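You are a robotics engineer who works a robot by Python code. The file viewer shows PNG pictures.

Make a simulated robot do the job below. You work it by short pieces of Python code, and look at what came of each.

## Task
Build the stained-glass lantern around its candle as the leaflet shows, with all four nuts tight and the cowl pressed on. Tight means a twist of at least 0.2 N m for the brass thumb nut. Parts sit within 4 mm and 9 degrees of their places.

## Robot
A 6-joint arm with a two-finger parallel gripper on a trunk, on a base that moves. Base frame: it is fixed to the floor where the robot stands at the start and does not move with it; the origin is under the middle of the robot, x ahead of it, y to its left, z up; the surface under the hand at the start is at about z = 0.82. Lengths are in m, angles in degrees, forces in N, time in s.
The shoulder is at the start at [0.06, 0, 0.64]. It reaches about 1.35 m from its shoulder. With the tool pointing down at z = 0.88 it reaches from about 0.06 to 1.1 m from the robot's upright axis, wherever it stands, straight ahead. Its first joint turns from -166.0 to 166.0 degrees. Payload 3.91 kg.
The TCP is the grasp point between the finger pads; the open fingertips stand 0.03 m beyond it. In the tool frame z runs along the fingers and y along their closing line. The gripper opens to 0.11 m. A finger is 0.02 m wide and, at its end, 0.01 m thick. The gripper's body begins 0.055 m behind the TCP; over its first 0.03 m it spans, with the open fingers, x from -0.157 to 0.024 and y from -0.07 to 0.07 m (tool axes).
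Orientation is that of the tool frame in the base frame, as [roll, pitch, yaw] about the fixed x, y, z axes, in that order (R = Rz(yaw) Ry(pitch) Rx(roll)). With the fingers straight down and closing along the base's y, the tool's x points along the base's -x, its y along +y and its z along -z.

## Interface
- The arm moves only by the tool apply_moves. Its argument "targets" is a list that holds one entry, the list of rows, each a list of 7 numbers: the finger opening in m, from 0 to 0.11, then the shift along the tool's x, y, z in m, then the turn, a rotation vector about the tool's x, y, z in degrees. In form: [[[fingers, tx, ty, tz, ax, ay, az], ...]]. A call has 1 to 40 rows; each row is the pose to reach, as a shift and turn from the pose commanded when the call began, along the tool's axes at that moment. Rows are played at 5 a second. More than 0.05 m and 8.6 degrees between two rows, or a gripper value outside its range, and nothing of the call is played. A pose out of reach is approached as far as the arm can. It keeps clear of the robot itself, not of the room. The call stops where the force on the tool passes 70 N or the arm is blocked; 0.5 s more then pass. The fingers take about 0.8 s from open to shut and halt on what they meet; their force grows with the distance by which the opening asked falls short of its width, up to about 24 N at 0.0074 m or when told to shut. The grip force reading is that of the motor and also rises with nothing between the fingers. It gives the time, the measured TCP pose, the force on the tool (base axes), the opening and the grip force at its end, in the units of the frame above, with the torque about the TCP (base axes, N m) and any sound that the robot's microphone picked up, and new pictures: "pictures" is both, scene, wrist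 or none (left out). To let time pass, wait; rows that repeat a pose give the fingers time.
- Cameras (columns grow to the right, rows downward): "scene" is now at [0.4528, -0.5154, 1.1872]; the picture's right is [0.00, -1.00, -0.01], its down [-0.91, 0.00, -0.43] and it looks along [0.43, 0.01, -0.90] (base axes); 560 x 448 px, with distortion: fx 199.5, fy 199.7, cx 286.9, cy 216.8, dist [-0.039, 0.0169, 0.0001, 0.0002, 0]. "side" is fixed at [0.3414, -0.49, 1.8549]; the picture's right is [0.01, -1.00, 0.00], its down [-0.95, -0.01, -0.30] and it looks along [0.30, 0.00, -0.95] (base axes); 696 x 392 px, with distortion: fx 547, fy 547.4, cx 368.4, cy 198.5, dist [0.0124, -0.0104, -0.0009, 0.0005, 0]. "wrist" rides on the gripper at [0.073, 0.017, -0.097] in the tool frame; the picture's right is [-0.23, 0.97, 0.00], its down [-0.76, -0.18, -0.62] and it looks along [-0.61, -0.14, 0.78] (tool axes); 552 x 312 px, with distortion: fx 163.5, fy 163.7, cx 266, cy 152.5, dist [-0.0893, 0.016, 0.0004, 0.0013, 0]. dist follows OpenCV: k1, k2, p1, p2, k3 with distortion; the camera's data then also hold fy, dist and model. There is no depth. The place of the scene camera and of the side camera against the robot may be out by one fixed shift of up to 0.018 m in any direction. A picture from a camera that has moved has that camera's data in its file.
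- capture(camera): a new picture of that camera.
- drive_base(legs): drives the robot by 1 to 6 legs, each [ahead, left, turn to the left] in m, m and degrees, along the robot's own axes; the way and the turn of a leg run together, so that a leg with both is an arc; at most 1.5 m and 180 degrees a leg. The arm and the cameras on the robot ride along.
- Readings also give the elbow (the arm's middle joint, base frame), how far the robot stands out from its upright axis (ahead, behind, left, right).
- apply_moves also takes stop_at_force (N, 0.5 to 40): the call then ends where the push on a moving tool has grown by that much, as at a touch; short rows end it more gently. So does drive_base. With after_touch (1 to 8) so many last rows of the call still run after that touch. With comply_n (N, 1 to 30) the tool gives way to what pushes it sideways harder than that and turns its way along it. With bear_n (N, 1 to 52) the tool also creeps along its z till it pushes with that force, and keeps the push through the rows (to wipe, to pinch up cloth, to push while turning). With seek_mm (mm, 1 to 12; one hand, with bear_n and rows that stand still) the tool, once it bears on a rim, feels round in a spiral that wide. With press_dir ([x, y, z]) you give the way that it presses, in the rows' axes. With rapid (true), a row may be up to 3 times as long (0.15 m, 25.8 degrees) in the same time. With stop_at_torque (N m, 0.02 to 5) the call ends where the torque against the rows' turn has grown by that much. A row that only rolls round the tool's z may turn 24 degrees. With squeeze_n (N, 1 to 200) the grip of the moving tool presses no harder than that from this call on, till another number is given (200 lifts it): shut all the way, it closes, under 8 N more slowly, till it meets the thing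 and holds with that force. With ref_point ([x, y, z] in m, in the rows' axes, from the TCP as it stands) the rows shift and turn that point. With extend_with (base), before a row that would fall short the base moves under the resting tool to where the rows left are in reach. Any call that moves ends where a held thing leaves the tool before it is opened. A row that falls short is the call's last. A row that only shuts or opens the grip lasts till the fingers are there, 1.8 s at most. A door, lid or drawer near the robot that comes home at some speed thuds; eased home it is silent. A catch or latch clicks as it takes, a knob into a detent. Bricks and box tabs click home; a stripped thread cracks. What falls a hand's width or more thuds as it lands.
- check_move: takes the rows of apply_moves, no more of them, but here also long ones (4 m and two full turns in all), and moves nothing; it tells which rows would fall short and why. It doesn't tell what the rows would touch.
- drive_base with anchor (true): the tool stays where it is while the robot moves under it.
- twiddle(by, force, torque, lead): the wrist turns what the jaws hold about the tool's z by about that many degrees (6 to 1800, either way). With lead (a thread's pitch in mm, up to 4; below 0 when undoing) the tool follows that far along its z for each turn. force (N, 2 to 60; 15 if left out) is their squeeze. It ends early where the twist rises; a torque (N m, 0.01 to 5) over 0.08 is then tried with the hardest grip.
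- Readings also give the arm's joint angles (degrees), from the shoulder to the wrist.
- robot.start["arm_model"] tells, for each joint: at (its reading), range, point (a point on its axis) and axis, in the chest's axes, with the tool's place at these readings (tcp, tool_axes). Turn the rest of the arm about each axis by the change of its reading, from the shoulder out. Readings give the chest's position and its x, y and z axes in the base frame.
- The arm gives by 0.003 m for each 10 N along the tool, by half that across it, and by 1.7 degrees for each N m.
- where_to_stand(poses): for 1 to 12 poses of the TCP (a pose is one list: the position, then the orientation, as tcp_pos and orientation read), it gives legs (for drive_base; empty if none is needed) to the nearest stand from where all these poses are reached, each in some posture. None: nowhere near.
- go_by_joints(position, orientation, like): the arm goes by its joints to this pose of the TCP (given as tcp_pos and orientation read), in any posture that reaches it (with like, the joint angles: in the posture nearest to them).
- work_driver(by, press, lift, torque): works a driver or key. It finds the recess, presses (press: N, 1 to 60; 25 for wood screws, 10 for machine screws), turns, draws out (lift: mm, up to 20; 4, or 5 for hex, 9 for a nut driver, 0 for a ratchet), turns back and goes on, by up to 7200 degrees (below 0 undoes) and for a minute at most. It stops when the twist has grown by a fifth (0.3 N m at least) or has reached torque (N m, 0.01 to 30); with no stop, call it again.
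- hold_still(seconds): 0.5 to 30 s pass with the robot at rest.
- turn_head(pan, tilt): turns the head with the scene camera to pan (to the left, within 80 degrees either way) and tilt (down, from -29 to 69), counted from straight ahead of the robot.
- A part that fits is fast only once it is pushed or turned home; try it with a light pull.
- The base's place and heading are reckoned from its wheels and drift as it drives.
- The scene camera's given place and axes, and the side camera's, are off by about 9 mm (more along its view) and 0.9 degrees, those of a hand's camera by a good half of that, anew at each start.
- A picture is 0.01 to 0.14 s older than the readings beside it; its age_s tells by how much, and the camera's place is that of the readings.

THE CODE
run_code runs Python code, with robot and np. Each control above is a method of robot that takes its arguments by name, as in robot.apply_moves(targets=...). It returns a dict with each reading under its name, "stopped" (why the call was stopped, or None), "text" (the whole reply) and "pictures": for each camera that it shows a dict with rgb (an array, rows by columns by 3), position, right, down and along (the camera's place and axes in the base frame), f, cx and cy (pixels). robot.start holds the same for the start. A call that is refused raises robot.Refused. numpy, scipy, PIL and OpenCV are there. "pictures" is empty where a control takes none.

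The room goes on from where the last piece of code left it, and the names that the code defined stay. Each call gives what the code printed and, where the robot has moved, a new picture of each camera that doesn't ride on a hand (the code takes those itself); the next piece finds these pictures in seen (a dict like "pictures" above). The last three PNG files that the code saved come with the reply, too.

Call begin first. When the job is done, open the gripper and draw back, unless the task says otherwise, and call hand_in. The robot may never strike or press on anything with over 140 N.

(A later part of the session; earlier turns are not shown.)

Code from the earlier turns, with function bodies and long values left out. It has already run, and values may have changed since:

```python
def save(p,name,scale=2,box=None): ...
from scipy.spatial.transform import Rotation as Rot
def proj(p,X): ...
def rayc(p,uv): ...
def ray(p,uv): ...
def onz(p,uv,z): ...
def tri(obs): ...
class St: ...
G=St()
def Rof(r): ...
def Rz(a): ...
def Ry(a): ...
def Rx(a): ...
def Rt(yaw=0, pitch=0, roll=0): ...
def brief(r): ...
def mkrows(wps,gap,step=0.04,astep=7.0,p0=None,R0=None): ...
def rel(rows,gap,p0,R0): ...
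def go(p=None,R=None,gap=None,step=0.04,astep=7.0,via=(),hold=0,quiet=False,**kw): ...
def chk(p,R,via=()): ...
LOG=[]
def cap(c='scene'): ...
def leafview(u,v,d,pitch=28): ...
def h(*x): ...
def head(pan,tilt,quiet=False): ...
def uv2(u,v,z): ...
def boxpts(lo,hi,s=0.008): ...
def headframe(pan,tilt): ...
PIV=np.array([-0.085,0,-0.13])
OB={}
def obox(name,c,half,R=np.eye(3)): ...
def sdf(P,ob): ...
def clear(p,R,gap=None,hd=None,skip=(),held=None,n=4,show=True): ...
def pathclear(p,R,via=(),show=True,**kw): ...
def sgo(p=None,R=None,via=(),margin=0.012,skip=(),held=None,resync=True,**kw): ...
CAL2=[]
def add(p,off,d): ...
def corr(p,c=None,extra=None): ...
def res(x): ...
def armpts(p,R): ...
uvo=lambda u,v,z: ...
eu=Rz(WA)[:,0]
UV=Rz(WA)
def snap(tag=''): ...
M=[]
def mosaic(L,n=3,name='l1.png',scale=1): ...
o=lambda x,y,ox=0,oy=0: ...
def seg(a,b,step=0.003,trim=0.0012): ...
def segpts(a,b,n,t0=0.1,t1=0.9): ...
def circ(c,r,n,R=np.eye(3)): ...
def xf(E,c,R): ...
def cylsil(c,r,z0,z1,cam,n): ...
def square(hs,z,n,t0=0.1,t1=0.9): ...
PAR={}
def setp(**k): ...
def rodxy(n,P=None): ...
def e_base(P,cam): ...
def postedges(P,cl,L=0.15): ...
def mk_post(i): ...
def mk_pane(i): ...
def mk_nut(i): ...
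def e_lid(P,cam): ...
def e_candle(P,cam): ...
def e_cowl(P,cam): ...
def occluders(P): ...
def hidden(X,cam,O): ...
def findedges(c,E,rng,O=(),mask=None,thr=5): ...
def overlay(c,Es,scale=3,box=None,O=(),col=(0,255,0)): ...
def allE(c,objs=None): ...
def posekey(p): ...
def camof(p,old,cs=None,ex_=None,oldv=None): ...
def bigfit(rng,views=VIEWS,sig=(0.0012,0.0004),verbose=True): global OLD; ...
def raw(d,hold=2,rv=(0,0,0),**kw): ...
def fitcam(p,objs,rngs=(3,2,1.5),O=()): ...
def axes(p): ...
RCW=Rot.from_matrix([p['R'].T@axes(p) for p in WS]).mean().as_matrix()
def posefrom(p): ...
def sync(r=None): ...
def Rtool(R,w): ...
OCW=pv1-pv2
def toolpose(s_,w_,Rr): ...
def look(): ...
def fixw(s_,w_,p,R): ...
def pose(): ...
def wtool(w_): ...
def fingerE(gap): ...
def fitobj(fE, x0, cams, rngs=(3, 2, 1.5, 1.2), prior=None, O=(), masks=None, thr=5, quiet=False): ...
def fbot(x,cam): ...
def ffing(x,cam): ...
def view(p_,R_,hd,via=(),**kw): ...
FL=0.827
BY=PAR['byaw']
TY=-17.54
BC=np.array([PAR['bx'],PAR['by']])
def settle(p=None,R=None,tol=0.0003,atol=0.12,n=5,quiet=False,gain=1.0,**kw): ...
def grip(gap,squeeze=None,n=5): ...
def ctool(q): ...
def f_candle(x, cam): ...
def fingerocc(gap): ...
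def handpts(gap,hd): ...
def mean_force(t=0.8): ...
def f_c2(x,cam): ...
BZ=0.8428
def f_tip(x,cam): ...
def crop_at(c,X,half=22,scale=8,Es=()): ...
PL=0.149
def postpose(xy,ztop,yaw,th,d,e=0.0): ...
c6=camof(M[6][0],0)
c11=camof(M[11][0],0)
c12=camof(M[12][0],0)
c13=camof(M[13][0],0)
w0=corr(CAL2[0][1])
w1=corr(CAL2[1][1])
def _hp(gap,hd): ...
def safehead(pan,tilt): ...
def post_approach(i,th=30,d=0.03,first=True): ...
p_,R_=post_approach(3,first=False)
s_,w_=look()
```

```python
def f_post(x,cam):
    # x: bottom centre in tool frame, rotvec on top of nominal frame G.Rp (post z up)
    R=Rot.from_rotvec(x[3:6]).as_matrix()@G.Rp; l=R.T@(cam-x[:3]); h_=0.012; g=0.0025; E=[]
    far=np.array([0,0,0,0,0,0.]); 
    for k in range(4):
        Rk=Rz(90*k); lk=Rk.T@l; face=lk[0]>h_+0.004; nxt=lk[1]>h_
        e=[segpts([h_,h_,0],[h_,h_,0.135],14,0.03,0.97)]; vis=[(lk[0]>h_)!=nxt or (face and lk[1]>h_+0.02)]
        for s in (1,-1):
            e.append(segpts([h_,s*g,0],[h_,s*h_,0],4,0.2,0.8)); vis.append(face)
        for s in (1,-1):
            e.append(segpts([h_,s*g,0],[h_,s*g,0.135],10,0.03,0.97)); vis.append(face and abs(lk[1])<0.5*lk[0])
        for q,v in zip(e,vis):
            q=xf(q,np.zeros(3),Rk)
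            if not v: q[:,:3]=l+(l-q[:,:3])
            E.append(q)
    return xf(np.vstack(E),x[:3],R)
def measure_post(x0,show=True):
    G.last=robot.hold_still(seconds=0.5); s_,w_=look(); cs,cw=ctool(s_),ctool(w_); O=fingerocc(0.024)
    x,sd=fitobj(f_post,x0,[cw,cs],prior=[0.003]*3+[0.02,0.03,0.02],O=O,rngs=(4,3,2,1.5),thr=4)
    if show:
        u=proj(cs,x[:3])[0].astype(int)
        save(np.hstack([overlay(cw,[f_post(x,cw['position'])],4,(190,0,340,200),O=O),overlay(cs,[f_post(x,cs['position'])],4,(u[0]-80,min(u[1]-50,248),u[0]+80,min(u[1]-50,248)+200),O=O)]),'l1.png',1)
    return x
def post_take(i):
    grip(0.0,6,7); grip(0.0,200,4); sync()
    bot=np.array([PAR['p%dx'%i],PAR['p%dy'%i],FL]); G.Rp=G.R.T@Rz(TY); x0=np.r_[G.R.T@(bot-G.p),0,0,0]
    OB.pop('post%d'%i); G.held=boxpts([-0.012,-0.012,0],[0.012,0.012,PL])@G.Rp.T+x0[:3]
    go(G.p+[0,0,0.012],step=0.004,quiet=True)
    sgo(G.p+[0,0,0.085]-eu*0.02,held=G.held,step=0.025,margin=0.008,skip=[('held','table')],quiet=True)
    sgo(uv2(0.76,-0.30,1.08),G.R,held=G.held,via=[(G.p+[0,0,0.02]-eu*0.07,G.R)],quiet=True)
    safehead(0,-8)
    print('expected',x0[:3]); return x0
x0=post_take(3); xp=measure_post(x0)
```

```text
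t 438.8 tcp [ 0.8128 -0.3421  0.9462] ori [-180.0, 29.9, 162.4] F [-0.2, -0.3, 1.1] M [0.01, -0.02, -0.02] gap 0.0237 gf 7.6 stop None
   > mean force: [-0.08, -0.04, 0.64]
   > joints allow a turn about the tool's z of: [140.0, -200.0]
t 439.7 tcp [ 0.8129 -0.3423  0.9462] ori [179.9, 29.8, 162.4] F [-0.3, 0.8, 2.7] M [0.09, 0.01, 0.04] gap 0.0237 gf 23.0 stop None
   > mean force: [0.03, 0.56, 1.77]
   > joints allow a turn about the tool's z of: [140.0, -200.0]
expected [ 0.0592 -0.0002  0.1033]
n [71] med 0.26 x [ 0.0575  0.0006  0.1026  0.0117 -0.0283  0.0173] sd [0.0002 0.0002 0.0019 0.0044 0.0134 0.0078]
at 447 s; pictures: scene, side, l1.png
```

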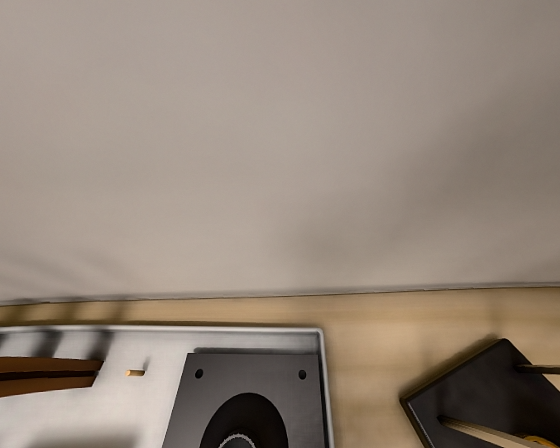

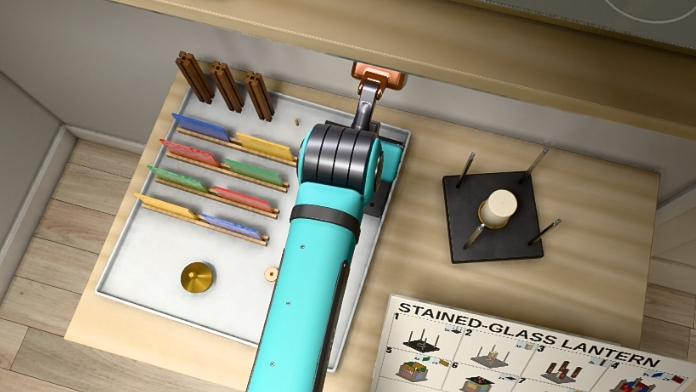

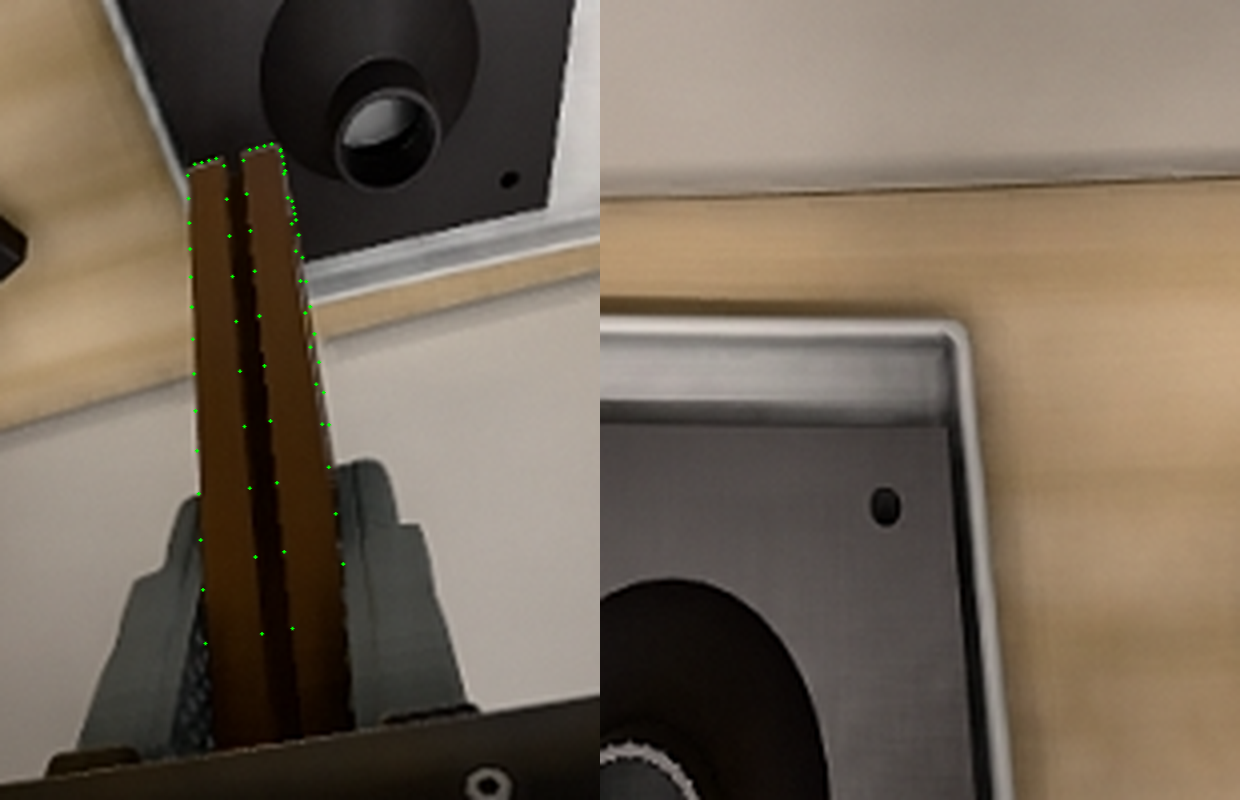

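```python
sgo(uv2(0.72,-0.28,1.07),Rt(-40,30),held=G.held,quiet=True)
safehead(0,20)
xp=measure_post(x0); s_,w_=LOG[-2],LOG[-1]
for k in ('lid',):
    f=lambda x,cam: e_lid({**PAR,'lx':x[0],'ly':x[1],'lyaw':x[2]},cam)
    fitobj(f,[PAR['lx'],PAR['ly'],PAR['lyaw']],[corr(s_),corr(w_)],prior=[0.003,0.003,1]); print(PAR['lx'],PAR['ly'],PAR['lyaw'])
```

```text
n [67, 40] med 0.24 x [ 0.0576  0.0001  0.1054  0.0101 -0.0147  0.0216] sd [0.0002 0.0001 0.0003 0.0024 0.0027 0.004 ]
n [109, 77] med 0.15 x [  0.7155  -0.4533 -17.5496] sd [0.0001 0.0001 0.0896]
0.7154214751390284 -0.4533391137175044 -17.556917882207024
at 450 s; pictures: scene, side, l1.png
```

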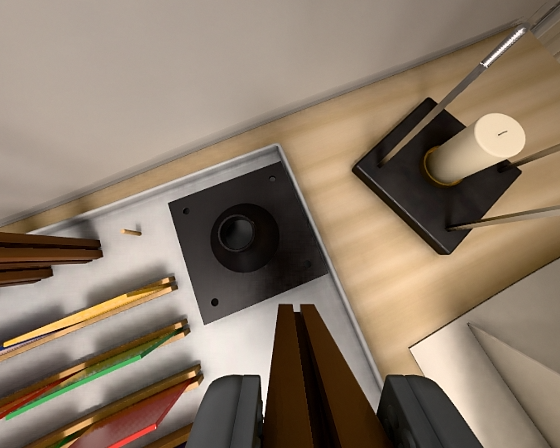

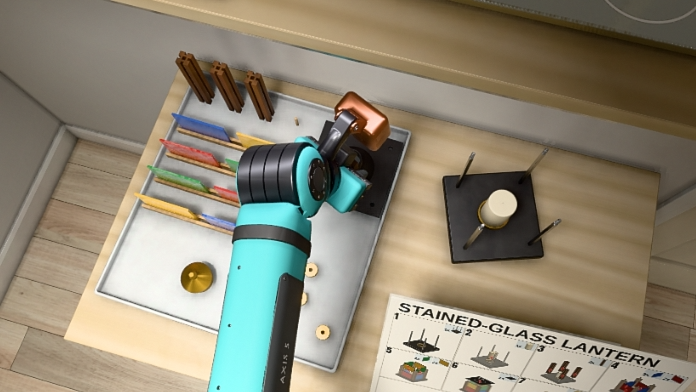

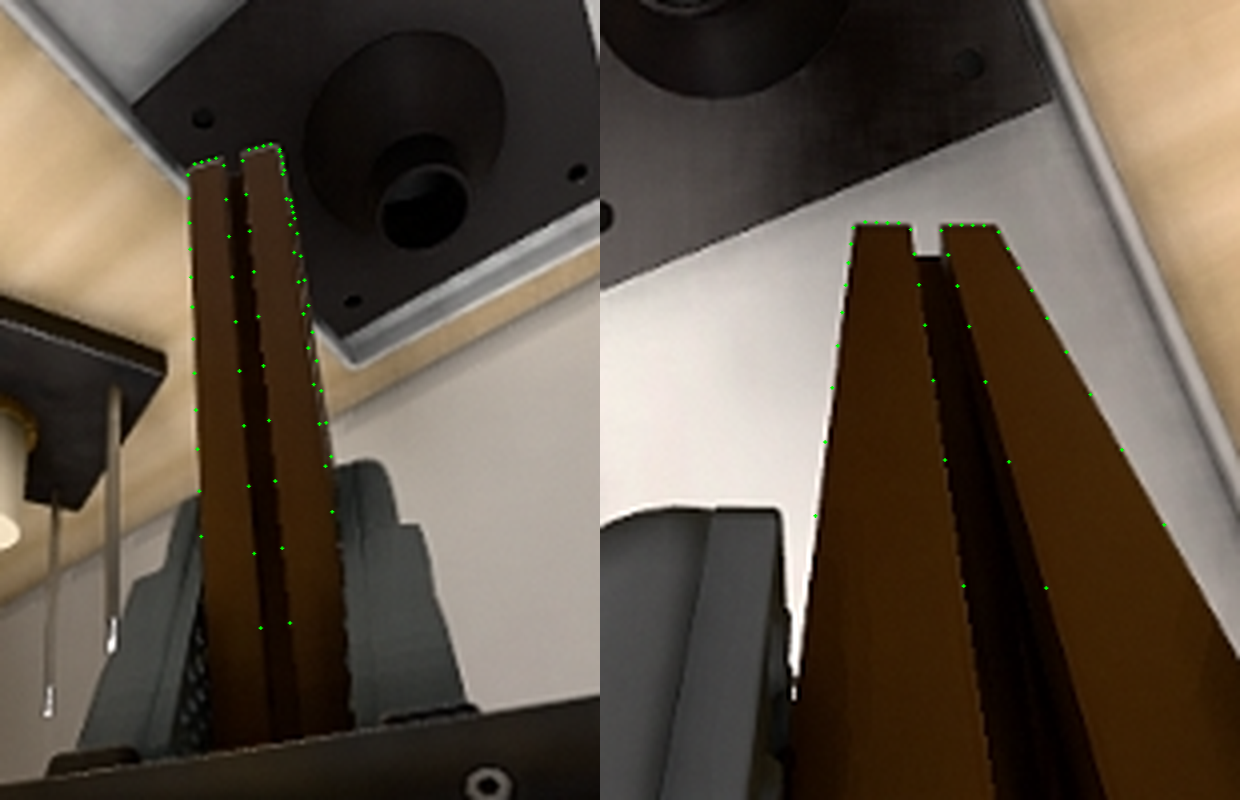

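```python
def measure_post(x0,show=True):
    G.last=robot.hold_still(seconds=0.5); s_,w_=look(); cs,cw=ctool(s_),ctool(w_); O=fingerocc(0.024)
    x,sd=fitobj(f_post,x0,[cw,cs],prior=[0.003]*3+[0.003,0.03,0.003],O=O,rngs=(4,3,2,1.5),thr=4)
    if show:
        u=proj(cs,x[:3])[0].astype(int)
        save(np.hstack([overlay(cw,[f_post(x,cw['position'])],4,(190,0,340,200),O=O),overlay(cs,[f_post(x,cs['position'])],4,(u[0]-80,min(u[1]-90,248),u[0]+80,min(u[1]-90,248)+200),O=O)]),'l1.png',1)
    return x
def settle_pt(pt,target,R,tol=0.00035,ztol=0.0008,atol=0.4,n=10,gain=0.7,quiet=False,**kw):
    target=np.asarray(target,float)
    for i in range(n+1):
        G.last=robot.hold_still(seconds=0.5); sync(); e=target-(G.p+G.R@pt); rv=Rot.from_matrix(R@G.R.T).as_rotvec(); ea=np.degrees(np.abs(rv).max())
        if (np.abs(e[:2]).max()<tol and abs(e[2])<ztol and ea<atol) or i==n: break
        g_=0.9 if np.abs(e).max()>0.0015 else gain
        Rn=Rot.from_rotvec(rv*(0.7 if ea>0.6*atol else 0.0)).as_matrix()@G.R
        r=go(G.p+G.R@pt+g_*e-Rn@pt,Rn,hold=1,quiet=True,**kw)
        if r['stopped']: sync(); break
    if not quiet: print('settled',i,(-e*1000).round(2),'ang',np.degrees(-rv).round(2))
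    return e
def post_R(x,yaw): return Rz(yaw)@(Rot.from_rotvec(x[3:6]).as_matrix()@G.Rp).T
def f_basepose(x,cam): return e_base({**PAR,'bx':x[0],'by':x[1],'byaw':x[2]},cam)
def f_rod(n):
    def f(x,cam):
        q=x[:2]; R=Rz(BY); l=R.T@(cam-[*q,0]); E=[cylsil(q,0.0028,0.991,1.007,cam,8)]
        sx,sy=np.sign(l[0]),np.sign(l[1])
        for k,ok in (((sx if abs(l[0])>0.003 else 1,-sy if abs(l[0])>0.003 else sy),1),((-sx if abs(l[1])>0.003 and abs(l[0])>0.003 else (sx if abs(l[0])>0.003 else -1),sy),1)):
            w=q+R[:2,:2]@(np.array(k)*0.0028); E.append(segpts([*w,0.94],[*w,0.987],10))
        return np.vstack(E)
    return f
def worldocc(q,extra=()):
    return [(q['P']+q['RT']@c,hf,q['RT']@R) for c,hf,R in list(fingerocc(G.last['finger_gap']))+list(extra)]
def post_over(n,yaw,x):
    R=post_R(x,yaw); tgt=np.array([*rodxy(n),1.0103+0.005]); p_=tgt-R@x[:3]
    Rq=Rot.from_rotvec(x[3:6]).as_matrix()@G.Rp; G.held=boxpts([-0.012,-0.012,0],[0.012,0.012,PL])@Rq.T+x[:3]
    G.postocc=(x[:3]+Rq@[0,0,PL/2],np.array([0.0125,0.0125,PL/2+0.0005]),Rq)
    return p_,R,tgt
xp=measure_post(np.r_[xp[:3],0,xp[4],0],show=False)
p_,R_,tgt=post_over('A',BY-90,xp)
sk=[('held','rodA')]
sgo(p_+[-0.01,0.08,0.003],R_,held=G.held,quiet=True)
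sgo(p_+[0,0,0.002],R_,held=G.held,skip=sk,step=0.015,quiet=True,stop_at_force=5)
clear(G.p,G.R)
settle_pt(xp[:3],tgt,R_)
xp=measure_post(xp); s_,w_=LOG[-2],LOG[-1]
xr,_=fitobj(f_rod('A'),rodxy('A'),[corr(s_),corr(w_)],prior=[0.002,0.002],O=worldocc(s_,[G.postocc])); print('rod',rodxy('A'),'foot',s_['P']+s_['RT']@xp[:3])
save(np.hstack([crop_at(c,tgt,40,8,[f_rod('A')(xr,c['position'])]) for c in (corr(s_),corr(w_))]),'l2.png',1)
```

```text
n [66, 39] med 0.2 x [ 0.0577  0.      0.1054  0.0011 -0.0085  0.0037] sd [0.0002 0.0001 0.0002 0.0016 0.0028 0.0024]
Traceback (most recent call last):
  File "code48", line 40, in <module>
    sgo(p_+[-0.01,0.08,0.003],R_,held=G.held,quiet=True)
    ~~~^^^^^^^^^^^^^^^^^^^^^^^^^^^^^^^^^^^^^^^^^^^^^^^^^
  File "code12", line 75, in sgo
    if out[0][0]<margin: raise RuntimeError('too near: %s'%out[:4])
                         ^^^^^^^^^^^^^^^^^^^^^^^^^^^^^^^^^^^^^^^^^^
RuntimeError: too near: [(0.0087, 'wrist', 'lamp'), (0.0203, 'forearm', 'lamp'), (0.021, 'wrist', 'shelf'), (0.0328, 'forearm', 'shelf')]
at 451 s; pictures: scene, side
```

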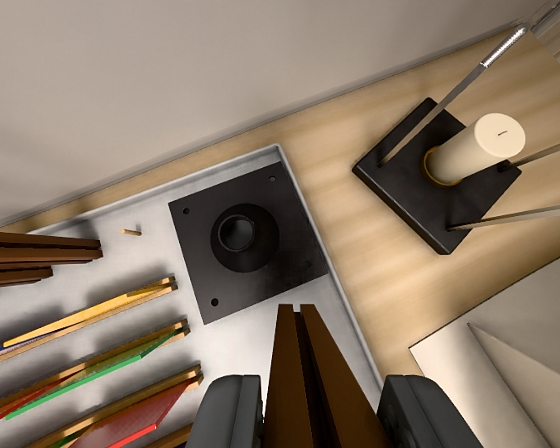

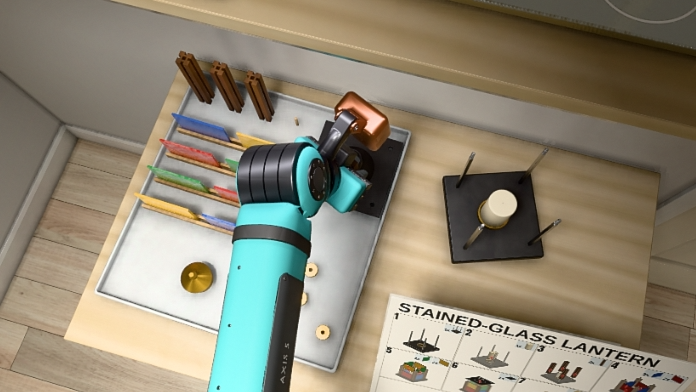

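```python
clear(p_,R_,held=G.held)
side=np.array([0.005,0.03,0])
sk=[('held','rodA')]
sgo(p_+side+[0,0,-0.03],R_,via=[(p_+[-0.01,0.09,-0.04],R_)],held=G.held,quiet=True,margin=0.01)
sgo(p_+side,R_,held=G.held,step=0.01,quiet=True,stop_at_force=4,margin=0.01)
settle_pt(xp[:3],tgt+side,R_,tol=0.002,ztol=0.001,n=3)
sgo(p_,R_,held=G.held,skip=sk,step=0.01,quiet=True,stop_at_force=4,margin=0.01)
settle_pt(xp[:3],tgt,R_)
xp=measure_post(xp); s_,w_=LOG[-2],LOG[-1]
xr,_=fitobj(f_rod('A'),rodxy('A'),[corr(s_),corr(w_)],prior=[0.002,0.002],O=worldocc(s_,[G.postocc])); print('rod',rodxy('A'),'foot',s_['P']+s_['RT']@xp[:3])
save(np.hstack([crop_at(c,tgt,40,8,[f_rod('A')(xr,c['position'])]) for c in (corr(s_),corr(w_))]),'l2.png',1)
```

```text
[(0.0036, 'held', 'rodA'), (0.0213, 'wrist', 'lamp'), (0.0244, 'wrist', 'shelf'), (0.0266, 'forearm', 'lamp')]
settled 0 [1.83 0.45 0.62] ang [ 0.17 -0.14  0.11]
settled 3 [ 0.16 -0.04  0.35] ang [-0.02 -0.04 -0.02]
n [66, 43] med 0.28 x [ 0.0576  0.      0.1069  0.0022 -0.0244  0.0084] sd [0.0002 0.0001 0.0003 0.0016 0.0028 0.0023]
n [12, 21] med 0.26 x [ 0.6767 -0.6553] sd [0.0001 0.0008]
rod [ 0.6764 -0.6552] foot [ 0.6767 -0.6561  1.0144]
at 462 s; pictures: scene, side, l1.png, l2.png
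```

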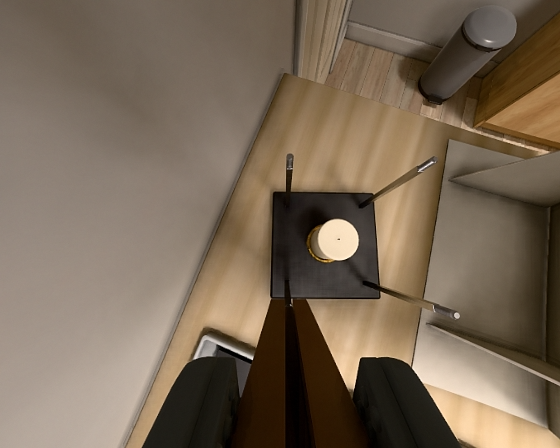

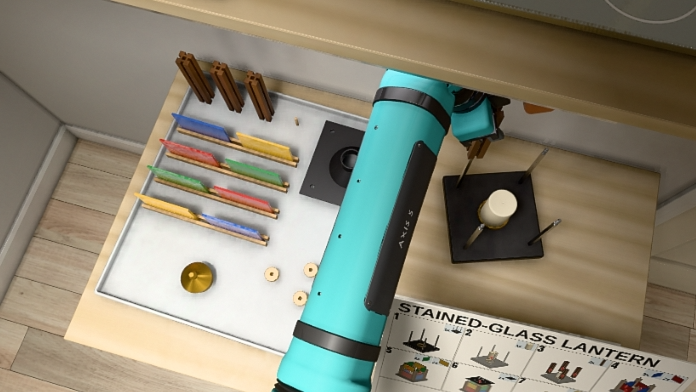

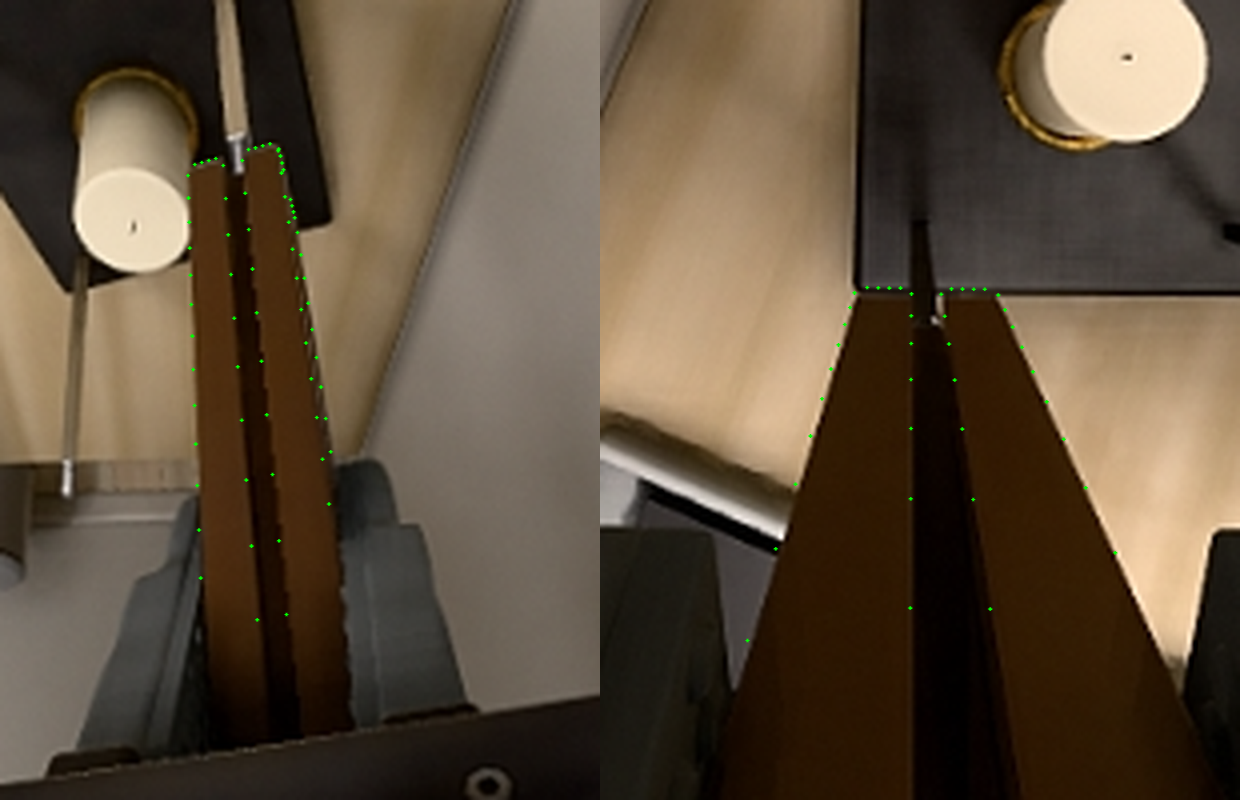

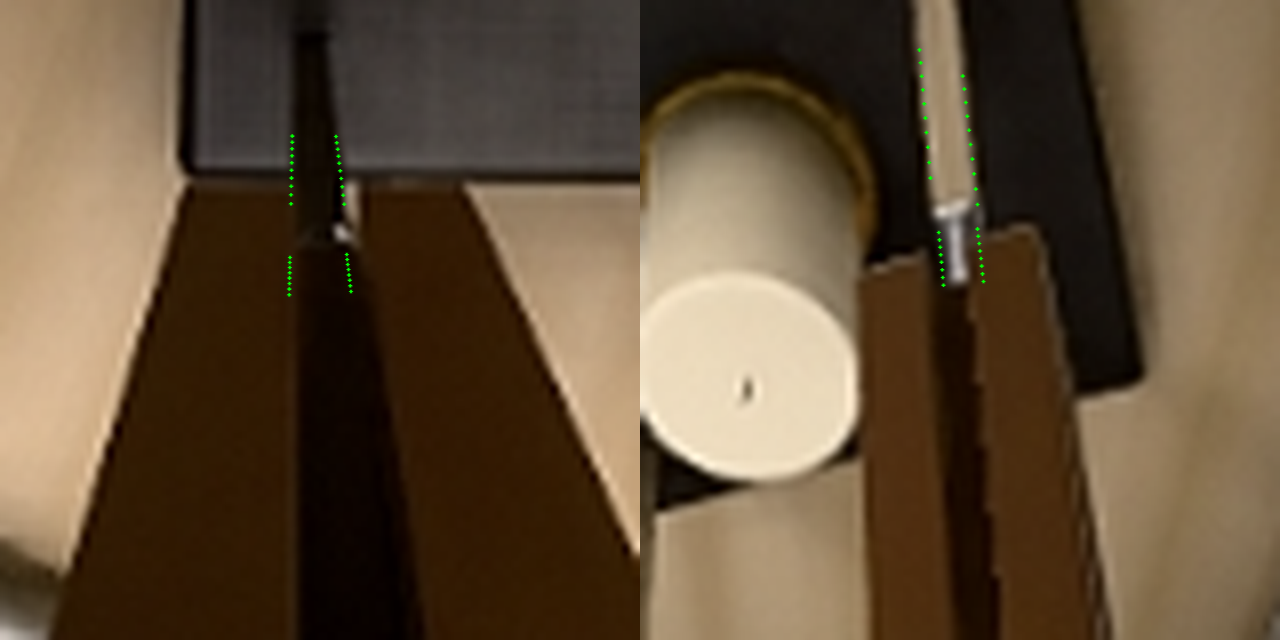

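```python
xp=np.array([0.0577,0.,0.1054,0.0011,-0.0085,0.0037])
def foot(pt): return G.p+G.R@pt
def down(dz,pt,step=0.002,f=3.0,xy=None,R=None,**kw):
    sync(); t=foot(pt)+[0,0,-dz]
    if xy is not None: t[:2]=xy
    R=G.R if R is None else R
    r=go(t-R@pt,R,step=step,stop_at_force=f,quiet=True,**kw)
    F=mean_force(0.6); sync(); print('foot',foot(pt),'dF',(F-G.F0).round(1),'M',G.last['moment'],'STOP' if r['stopped'] else '')
    return r
G.F0=mean_force(1.0); print(G.F0)
r=down(0.014,xp[:3],step=0.0015)
if not r['stopped']: r=down(0.022,xp[:3],xy=rodxy('A'))
s_,w_=look(); save(np.hstack([crop_at(c,foot(xp[:3]),40,8) for c in (corr(s_),corr(w_))]),'l2.png',1)
```

```text
[-0.05  0.14 -0.43]
foot [ 0.6765 -0.6555  1.0021] dF [ 0.2 -0.3  0.4] M [-0.02, 0.0, -0.01] 
foot [ 0.6762 -0.6552  0.9795] dF [-0.  -0.2  0.3] M [0.03, -0.02, 0.02]
at 470 s; pictures: scene, side, l2.png
```

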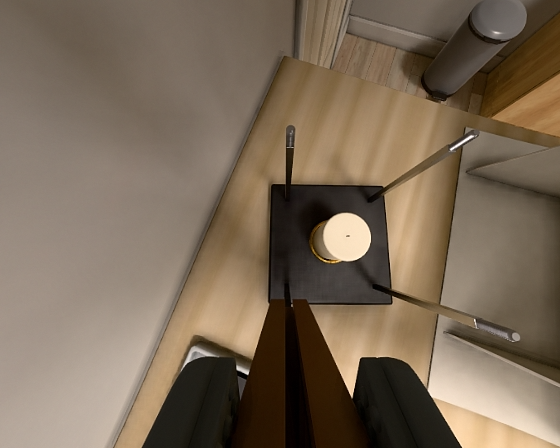

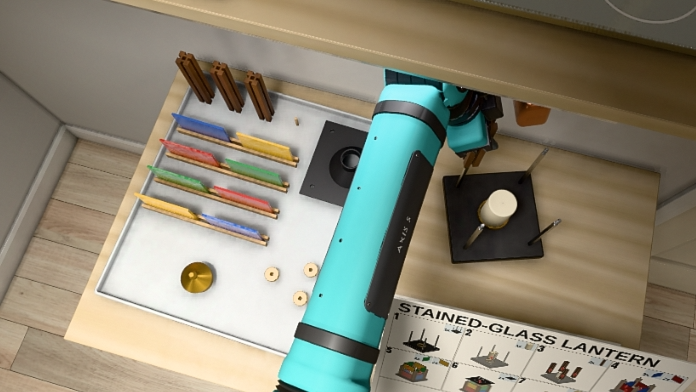

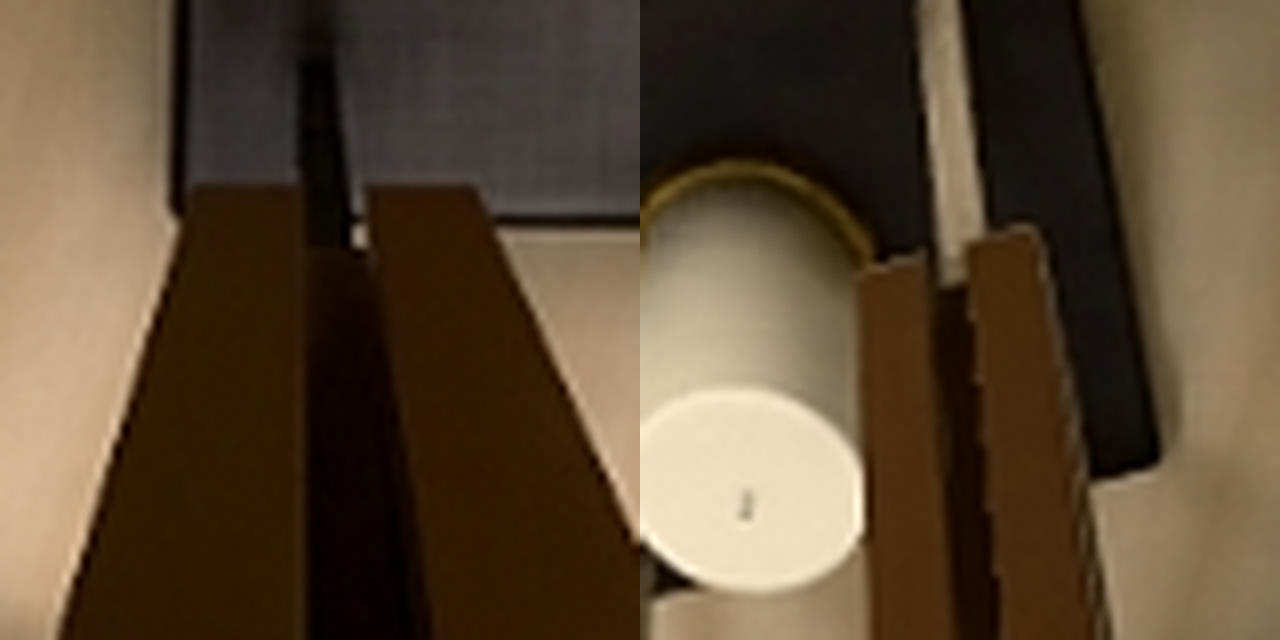

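```python
safehead(0,-10)
pf=np.array([*rodxy('A'),BZ])-R_@xp[:3]
print(pathclear(pf,R_,skip=[('fingers','rodA')],show=False)[:4])
def post_down(n,x,R,zend=BZ):
    for k in range(8):
        sync(); rem=foot(x[:3])[2]-zend
        if rem<0.006: break
        r=down(min(0.04,rem-0.004),x[:3],step=0.004,f=4,xy=rodxy(n),R=R)
        if r['stopped']: return r
    if zend==BZ: return down(0.008,x[:3],step=0.001,f=3)
    return r
r=post_down('A',xp,R_)
s_,w_=look(); save(w_,'l1.png',2.5)
```

```text
[(0.0115, 'body', 'rodA'), (0.023, 'fingers', 'candle'), (0.0303, 'head', 'rodB'), (0.0485, 'body', 'rodC')]
foot [ 0.6761 -0.655   0.9397] dF [ 0.4 -1.5  0.8] M [-0.09, -0.06, -0.01] 
foot [ 0.6761 -0.6551  0.8995] dF [ 0.4 -2.   0.6] M [0.0, -0.07, 0.01] 
t 480.6 tcp [ 0.6766 -0.6544  0.9808] ori [-179.7, 28.8, 94.0] F [-0.5, -2.2, -1.2] M [-0.01, 0.01, 0.0] gap 0.0237 gf 23.5 stop stopped in row 11: the force on the tool changed by as much as was asked; the commanded pose now lies on the row's line, as far along as the tool got
   > joints allow a turn about the tool's z of: [90.0, -240.0]
   > stopped in row 11: the force on the tool changed by as much as was asked; the commanded pose now lies on the row's line, as far along as the tool got
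foot [ 0.6759 -0.6546  0.8605] dF [ 1.  -3.3 -0.8] M [0.03, -0.01, -0.01] STOP
at 481 s; pictures: scene, side, l1.png
```

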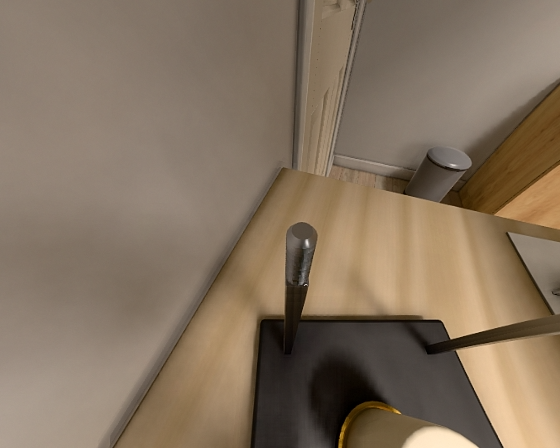

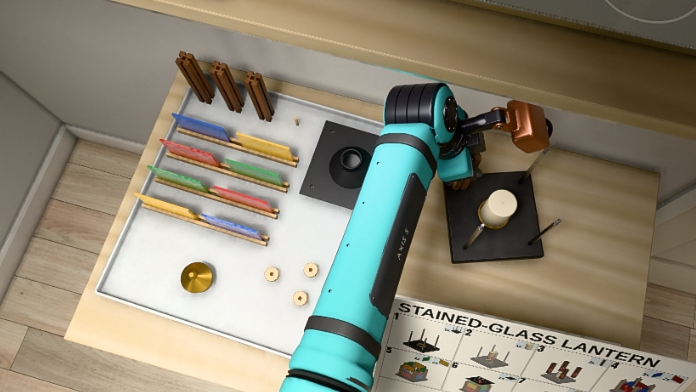

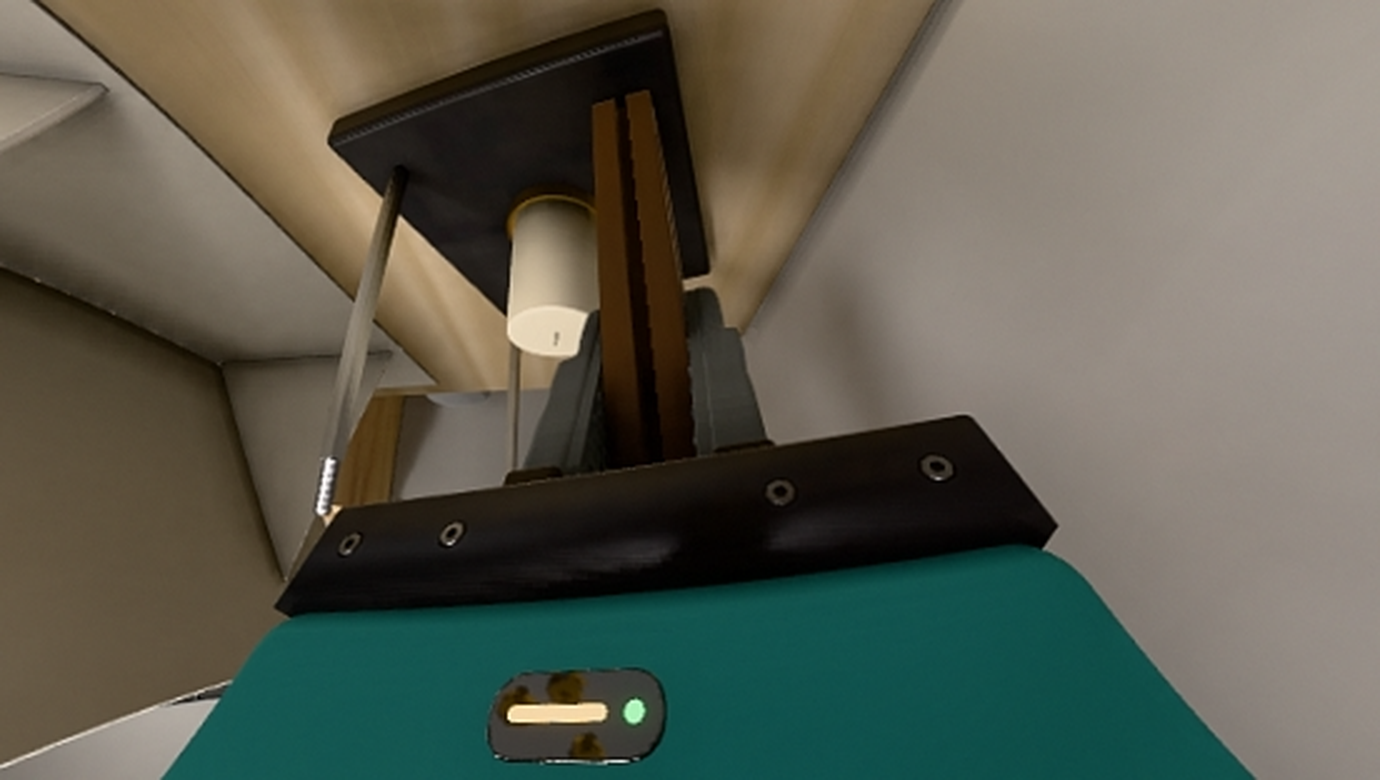

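```python
def slide(pt,zend,f=4,final=True,seg=0.03,kc=0.00018,step=0.004,maxn=12,over=0.004):
    for k in range(maxn):
        dF=mean_force(0.8)-G.F0; sync(); z=foot(pt)[2]; rem=z-zend
        lat=np.r_[np.where(np.abs(dF[:2])>0.6,dF[:2],0)*kc,0]
        print('z %.4f'%z,'xy',foot(pt)[:2],'dF',dF.round(1),'M',G.last['moment'])
        if not final and rem<0.001: return True
        if final and rem<0.003 and (dF[2]>1.0 or G.stopped): return True
        if k>0 and G.stopped and abs(z-G.lastz)<0.0007 and np.abs(lat).max()==0 and G.stall>=1: print('blocked'); return False
        G.stall=G.stall+1 if (k>0 and G.stopped and abs(z-G.lastz)<0.0007) else 0
        if G.stall>=3: print('blocked'); return False
        G.lastz=z
        if np.abs(lat).max()>0: go(G.p+lat,quiet=True)
        if not final: dz,st=min(seg,rem),step
        elif rem>0.006: dz,st=min(seg,rem-0.004),step
        else: dz,st=rem+over,0.001
        r=go(G.p+[0,0,-dz],step=st,stop_at_force=f,quiet=True); G.stopped=bool(r['stopped'])
    return False
_brief=brief
def brief(r):
    known=('clock','tcp_pos','orientation','wrist_force','moment','finger_gap','grasp_force','joint angles','elbow','robot x, y','stands out','chest','head pan','joints allow','mean force')
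    ex_=[l for l in r['text'].split('\n') if not l.startswith(known)]
    print('t',r['clock'],'tcp',np.array(r['tcp_pos']),'F',r['wrist_force'],'M',r['moment'],'gap',r['finger_gap'],'gf',r['grasp_force'],'|',' / '.join(l.split('; the commanded')[0] for l in ex_))
G.stopped=False; G.stall=0
print(slide(xp[:3],BZ))
```

```text
z 0.8606 xy [ 0.676  -0.6546] dF [ 1.2 -4.2 -0.7] M [0.06, -0.01, 0.0]
z 0.8472 xy [ 0.6766 -0.6548] dF [-3.2 -1.8  1.8] M [0.01, -0.07, 0.01]
t 486.7 tcp [ 0.6765 -0.6539  0.9631] F [0.4, 0.9, 0.7] M [0.17, -0.01, 0.01] gap 0.0237 gf 23.7 | stopped in row 9: the force on the tool changed by as much as was asked
z 0.8421 xy [ 0.676  -0.6552] dF [0.3 0.2 1.8] M [0.18, -0.01, 0.01]
True
at 488 s; pictures: scene, side
```

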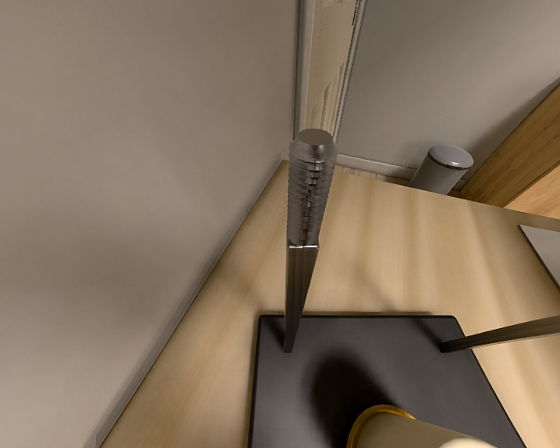

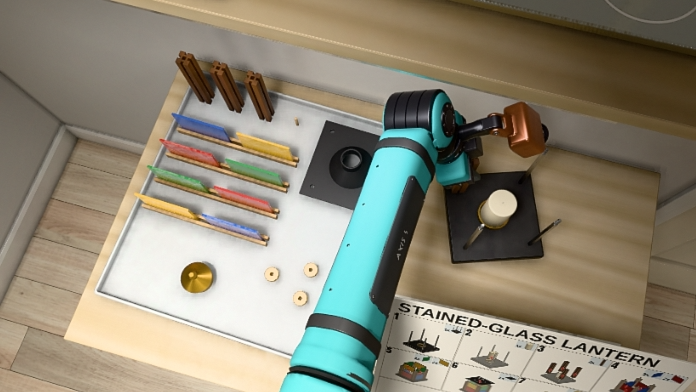

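```python
def post_release(n):
    grip(0.046,n=4); sync()
    obox('P'+n,[*rodxy(n),BZ+PL/2],[0.012,0.012,PL/2],Rz(BY))
    sgo(G.p-G.R[:,2]*0.03+[0,0,0.07],via=[(G.p-G.R[:,2]*0.02+[0,0,0.02],G.R)],skip=[('fingers','P'+n),('fingers','rod'+n),('body','rod'+n)],step=0.015,margin=0.002,quiet=True,stop_at_force=8)
def check_base(show=True):
    G.last=robot.hold_still(seconds=0.5); s_,w_=look()
    O=[OB[k] for k in OB if k[0]=='P' or k[:2]=='G_']+[(np.array([*BC,0.885]),np.array([0.025,0.025,0.035]),Rz(BY))]+worldocc(s_)
    x,_=fitobj(f_basepose,[*BC,BY],[corr(s_),corr(w_)],prior=[0.003,0.003,1],O=O); print('base shift mm',((x[:2]-BC)*1000).round(1),'deg',round(x[2]-BY,2))
    return s_,w_
post_release('A')
safehead(0,0); s_,w_=check_base(); save(s_,'l2.png',2)
def post_take(i):
    grip(0.0,6,7); grip(0.0,200,4); sync()
    bot=np.array([PAR['p%dx'%i],PAR['p%dy'%i],FL]); G.Rp=G.R.T@Rz(TY); x0=np.r_[G.R.T@(bot-G.p),0,0,0]
    OB.pop('post%d'%i); G.held=boxpts([-0.012,-0.012,0],[0.012,0.012,PL])@G.Rp.T+x0[:3]
    r=go(G.p+[0,0,0.035],step=0.004,quiet=True,stop_at_force=10); assert not r['stopped']
    sgo(G.p+[0,0,0.06]-eu*0.015,held=G.held,step=0.025,margin=0.008,skip=[('held','table')],quiet=True)
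    sgo(uv2(0.72,-0.20,1.08),Rt(TY-10,30),held=G.held,via=[(G.p+[0,0,0.02]-eu*0.07,G.R)],quiet=True)
    safehead(0,20)
    print('expected',x0[:3]); return x0
sgo((0.66,-0.50,1.07),Rt(-60,20),quiet=True)
post_approach(2); x0=post_take(2); xp=measure_post(x0)
```

```text
t 488.7 tcp [ 0.6765 -0.6554  0.962 ] F [-0.2, -0.9, -0.2] M [-0.01, -0.01, 0.04] gap 0.0456 gf 0.2 | 
n [98, 112] med 0.25 x [ 0.6205 -0.719   3.6047] sd [0.0001 0.0001 0.0677]
base shift mm [ 0.1 -0.1] deg -0.07
settled 2 [ 0.01 -0.36  0.33] ang [0.17 0.21 0.12]
t 515.0 tcp [ 0.8329 -0.2824  0.9476] F [-0.1, 0.7, 2.0] M [0.06, 0.02, 0.02] gap 0.024 gf 5.7 | 
t 515.9 tcp [ 0.833  -0.2826  0.9476] F [1.0, 0.5, 2.3] M [0.06, -0.04, -0.03] gap 0.0234 gf 23.3 | 
expected [0.0598 0.0002 0.1036]
n [67, 40] med 0.21 x [ 0.0602  0.      0.104  -0.0003  0.0116  0.0046] sd [0.0002 0.0001 0.0002 0.0016 0.0027 0.0023]
at 524 s; pictures: scene, side, l2.png, l1.png
```

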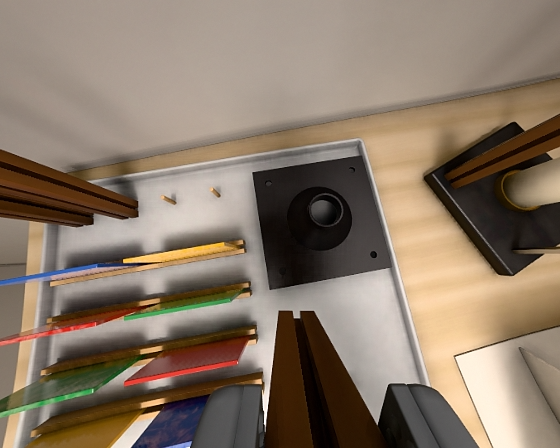

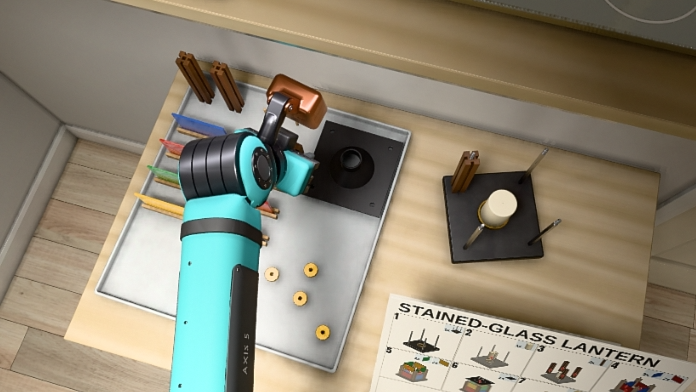

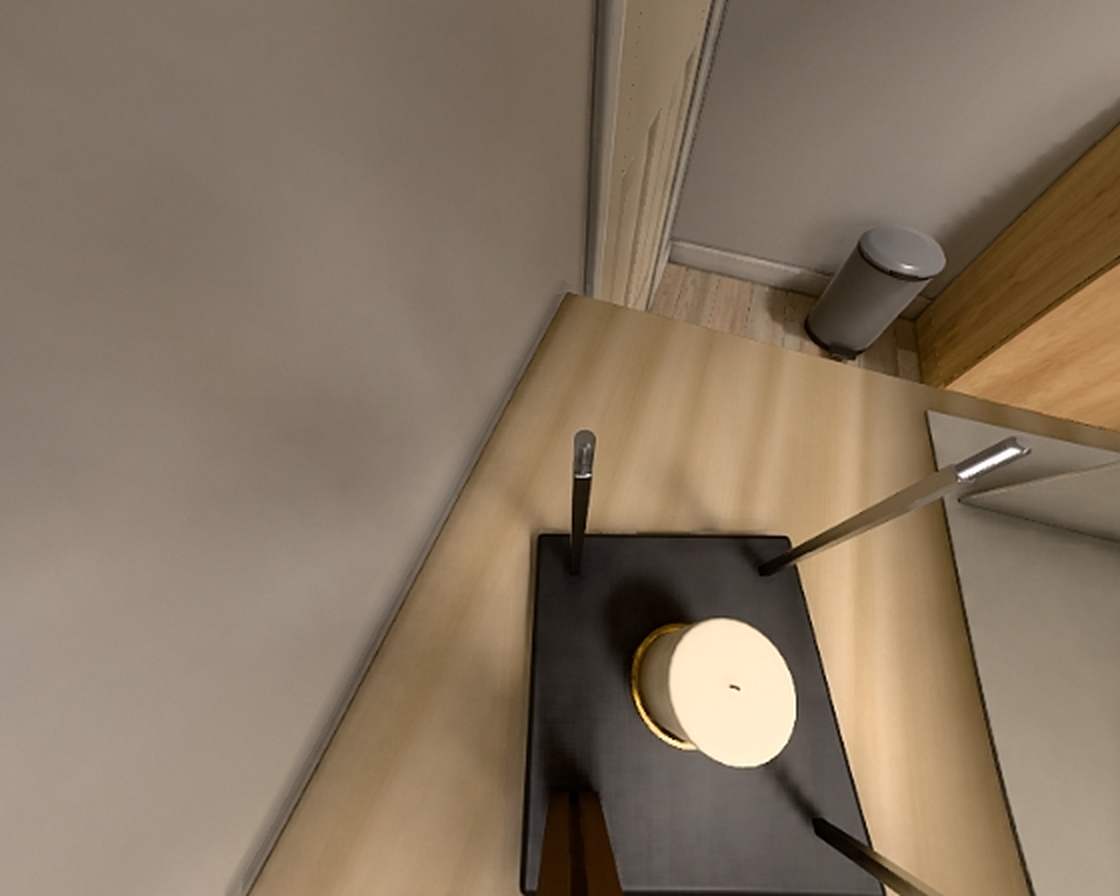

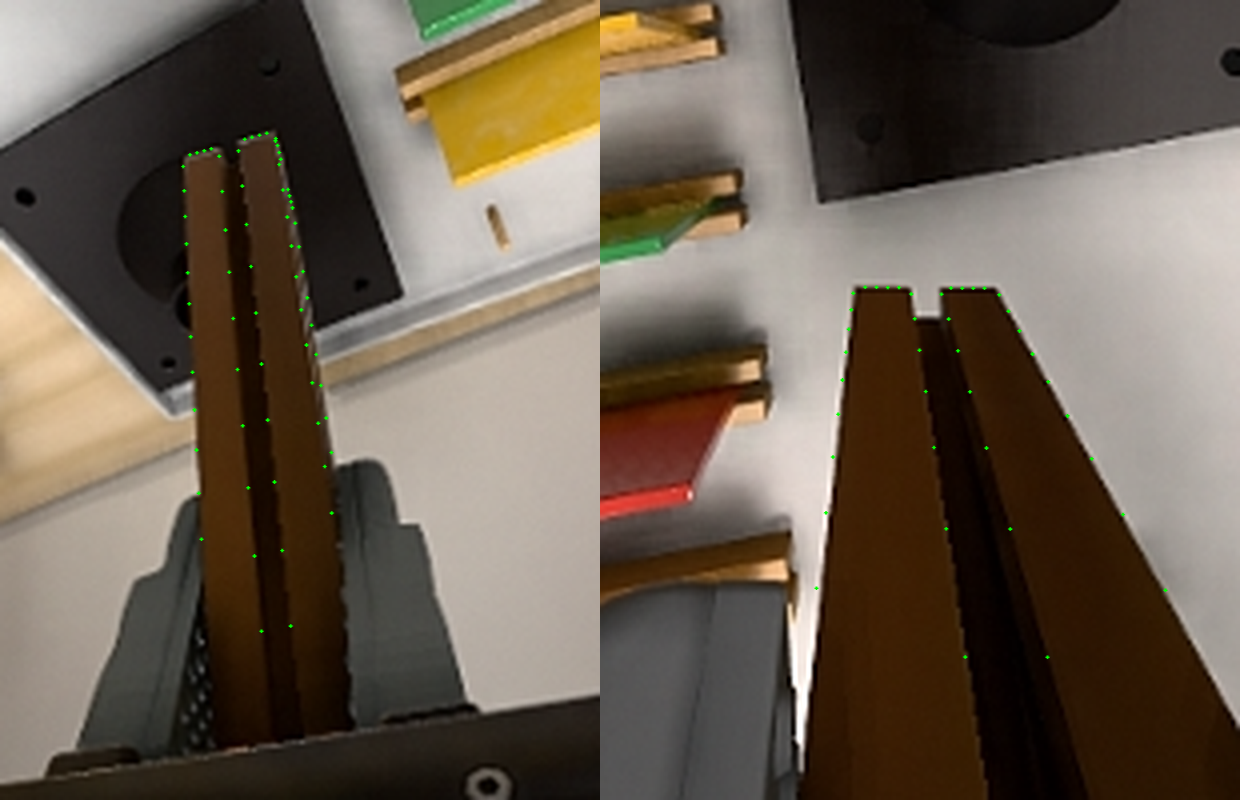

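```python
def pitchfix(x,x0):
    d=x[:3]-x0[:3]; t=np.array([x0[2],0,-x0[0]]); return np.r_[x[:3],0,d@t/(t@t),0]
def post_put(n,yaw,xp,side,via,zend=None):
    p_,R_,tgt=post_over(n,yaw,xp); side=np.array(side); sk=[('held','rod'+n)]
    clear(p_,R_,held=G.held)
    sgo(p_+side+[0,0,-0.03],R_,via=[(p_+np.array(v),R_) for v in via],held=G.held,quiet=True,margin=0.01)
    sgo(p_+side,R_,held=G.held,step=0.01,quiet=True,stop_at_force=4,margin=0.01)
    settle_pt(xp[:3],tgt+side,R_,tol=0.002,ztol=0.001,n=3)
    sgo(p_,R_,held=G.held,skip=sk,step=0.01,quiet=True,stop_at_force=4,margin=0.01)
    e=settle_pt(xp[:3],tgt,R_); assert np.abs(e[:2]).max()<0.0006
    G.F0=mean_force(1.2)
    r=down(0.014,xp[:3],step=0.0015); assert not r['stopped']
    r=down(0.022,xp[:3],xy=rodxy(n)); assert not r['stopped']
    safehead(0,-10)
    zend_=BZ if zend is None else zend
    print(pathclear(np.array([*rodxy(n),zend_])-R_@xp[:3],R_,skip=[('fingers','rod'+n)],show=False)[:4])
    G.stopped=False; G.stall=0
    return slide(xp[:3],zend_,final=zend is None)
xp=pitchfix(xp,x0); print(xp)
ok=post_put('C',BY-90,xp,[-0.005,0.03,0],[[0.04,0.14,-0.04]]); print(ok)
```

```text
[0.0602 0.     0.104  0.     0.0019 0.    ]
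[(0.0036, 'held', 'rodC'), (0.0223, 'wrist', 'lamp'), (0.0307, 'forearm', 'lamp'), (0.0338, 'wrist', 'shelf')]
settled 1 [-0.05 -0.58  0.27] ang [-0.09 -0.01  0.14]
settled 1 [ 0.19 -0.06 -0.4 ] ang [-0.04  0.02 -0.34]
foot [ 0.5562 -0.6622  1.0022] dF [ 0.1 -0.2  0.1] M [-0.01, 0.01, -0.02] 
foot [ 0.5571 -0.6634  0.9804] dF [-0.1  1.8  0.9] M [0.16, 0.0, 0.02] 
[(0.0111, 'body', 'rodC'), (0.0225, 'fingers', 'candle'), (0.0297, 'forearm', 'easel'), (0.0307, 'head', 'rodD')]
z 0.9804 xy [ 0.5572 -0.663 ] dF [-0.1  1.5  0.3] M [0.2, 0.0, 0.0]
z 0.9503 xy [ 0.5576 -0.6628] dF [-0.2  0.3  0.4] M [0.03, -0.03, 0.01]
z 0.9199 xy [ 0.5574 -0.6627] dF [0.  2.5 0.6] M [0.11, -0.02, 0.0]
z 0.8913 xy [ 0.5572 -0.6625] dF [0.3 2.6 1. ] M [0.04, -0.03, 0.02]
t 555.1 tcp [ 0.5558 -0.6623  1.0012] F [-0.2, -1.0, -1.3] M [-0.13, 0.04, -0.02] gap 0.0234 gf 22.7 | stopped in row 4: the force on the tool changed by as much as was asked
z 0.8818 xy [ 0.5573 -0.6622] dF [ 0.2 -0.8 -0.4] M [-0.15, 0.0, 0.02]
z 0.8522 xy [ 0.5576 -0.6619] dF [-0.  -1.1  0.5] M [-0.11, 0.11, -0.03]
z 0.8479 xy [ 0.5575 -0.6625] dF [-2.4 -1.   1. ] M [-0.15, 0.2, 0.01]
t 563.5 tcp [ 0.5561 -0.6624  0.9624] F [0.7, -1.1, 0.5] M [-0.12, 0.02, 0.0] gap 0.0234 gf 23.3 | stopped in row 8: the force on the tool changed by as much as was asked
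z 0.8425 xy [ 0.5574 -0.6622] dF [ 1.7 -0.4  1.8] M [-0.05, 0.0, 0.05]
True
at 564 s; pictures: scene, side
```

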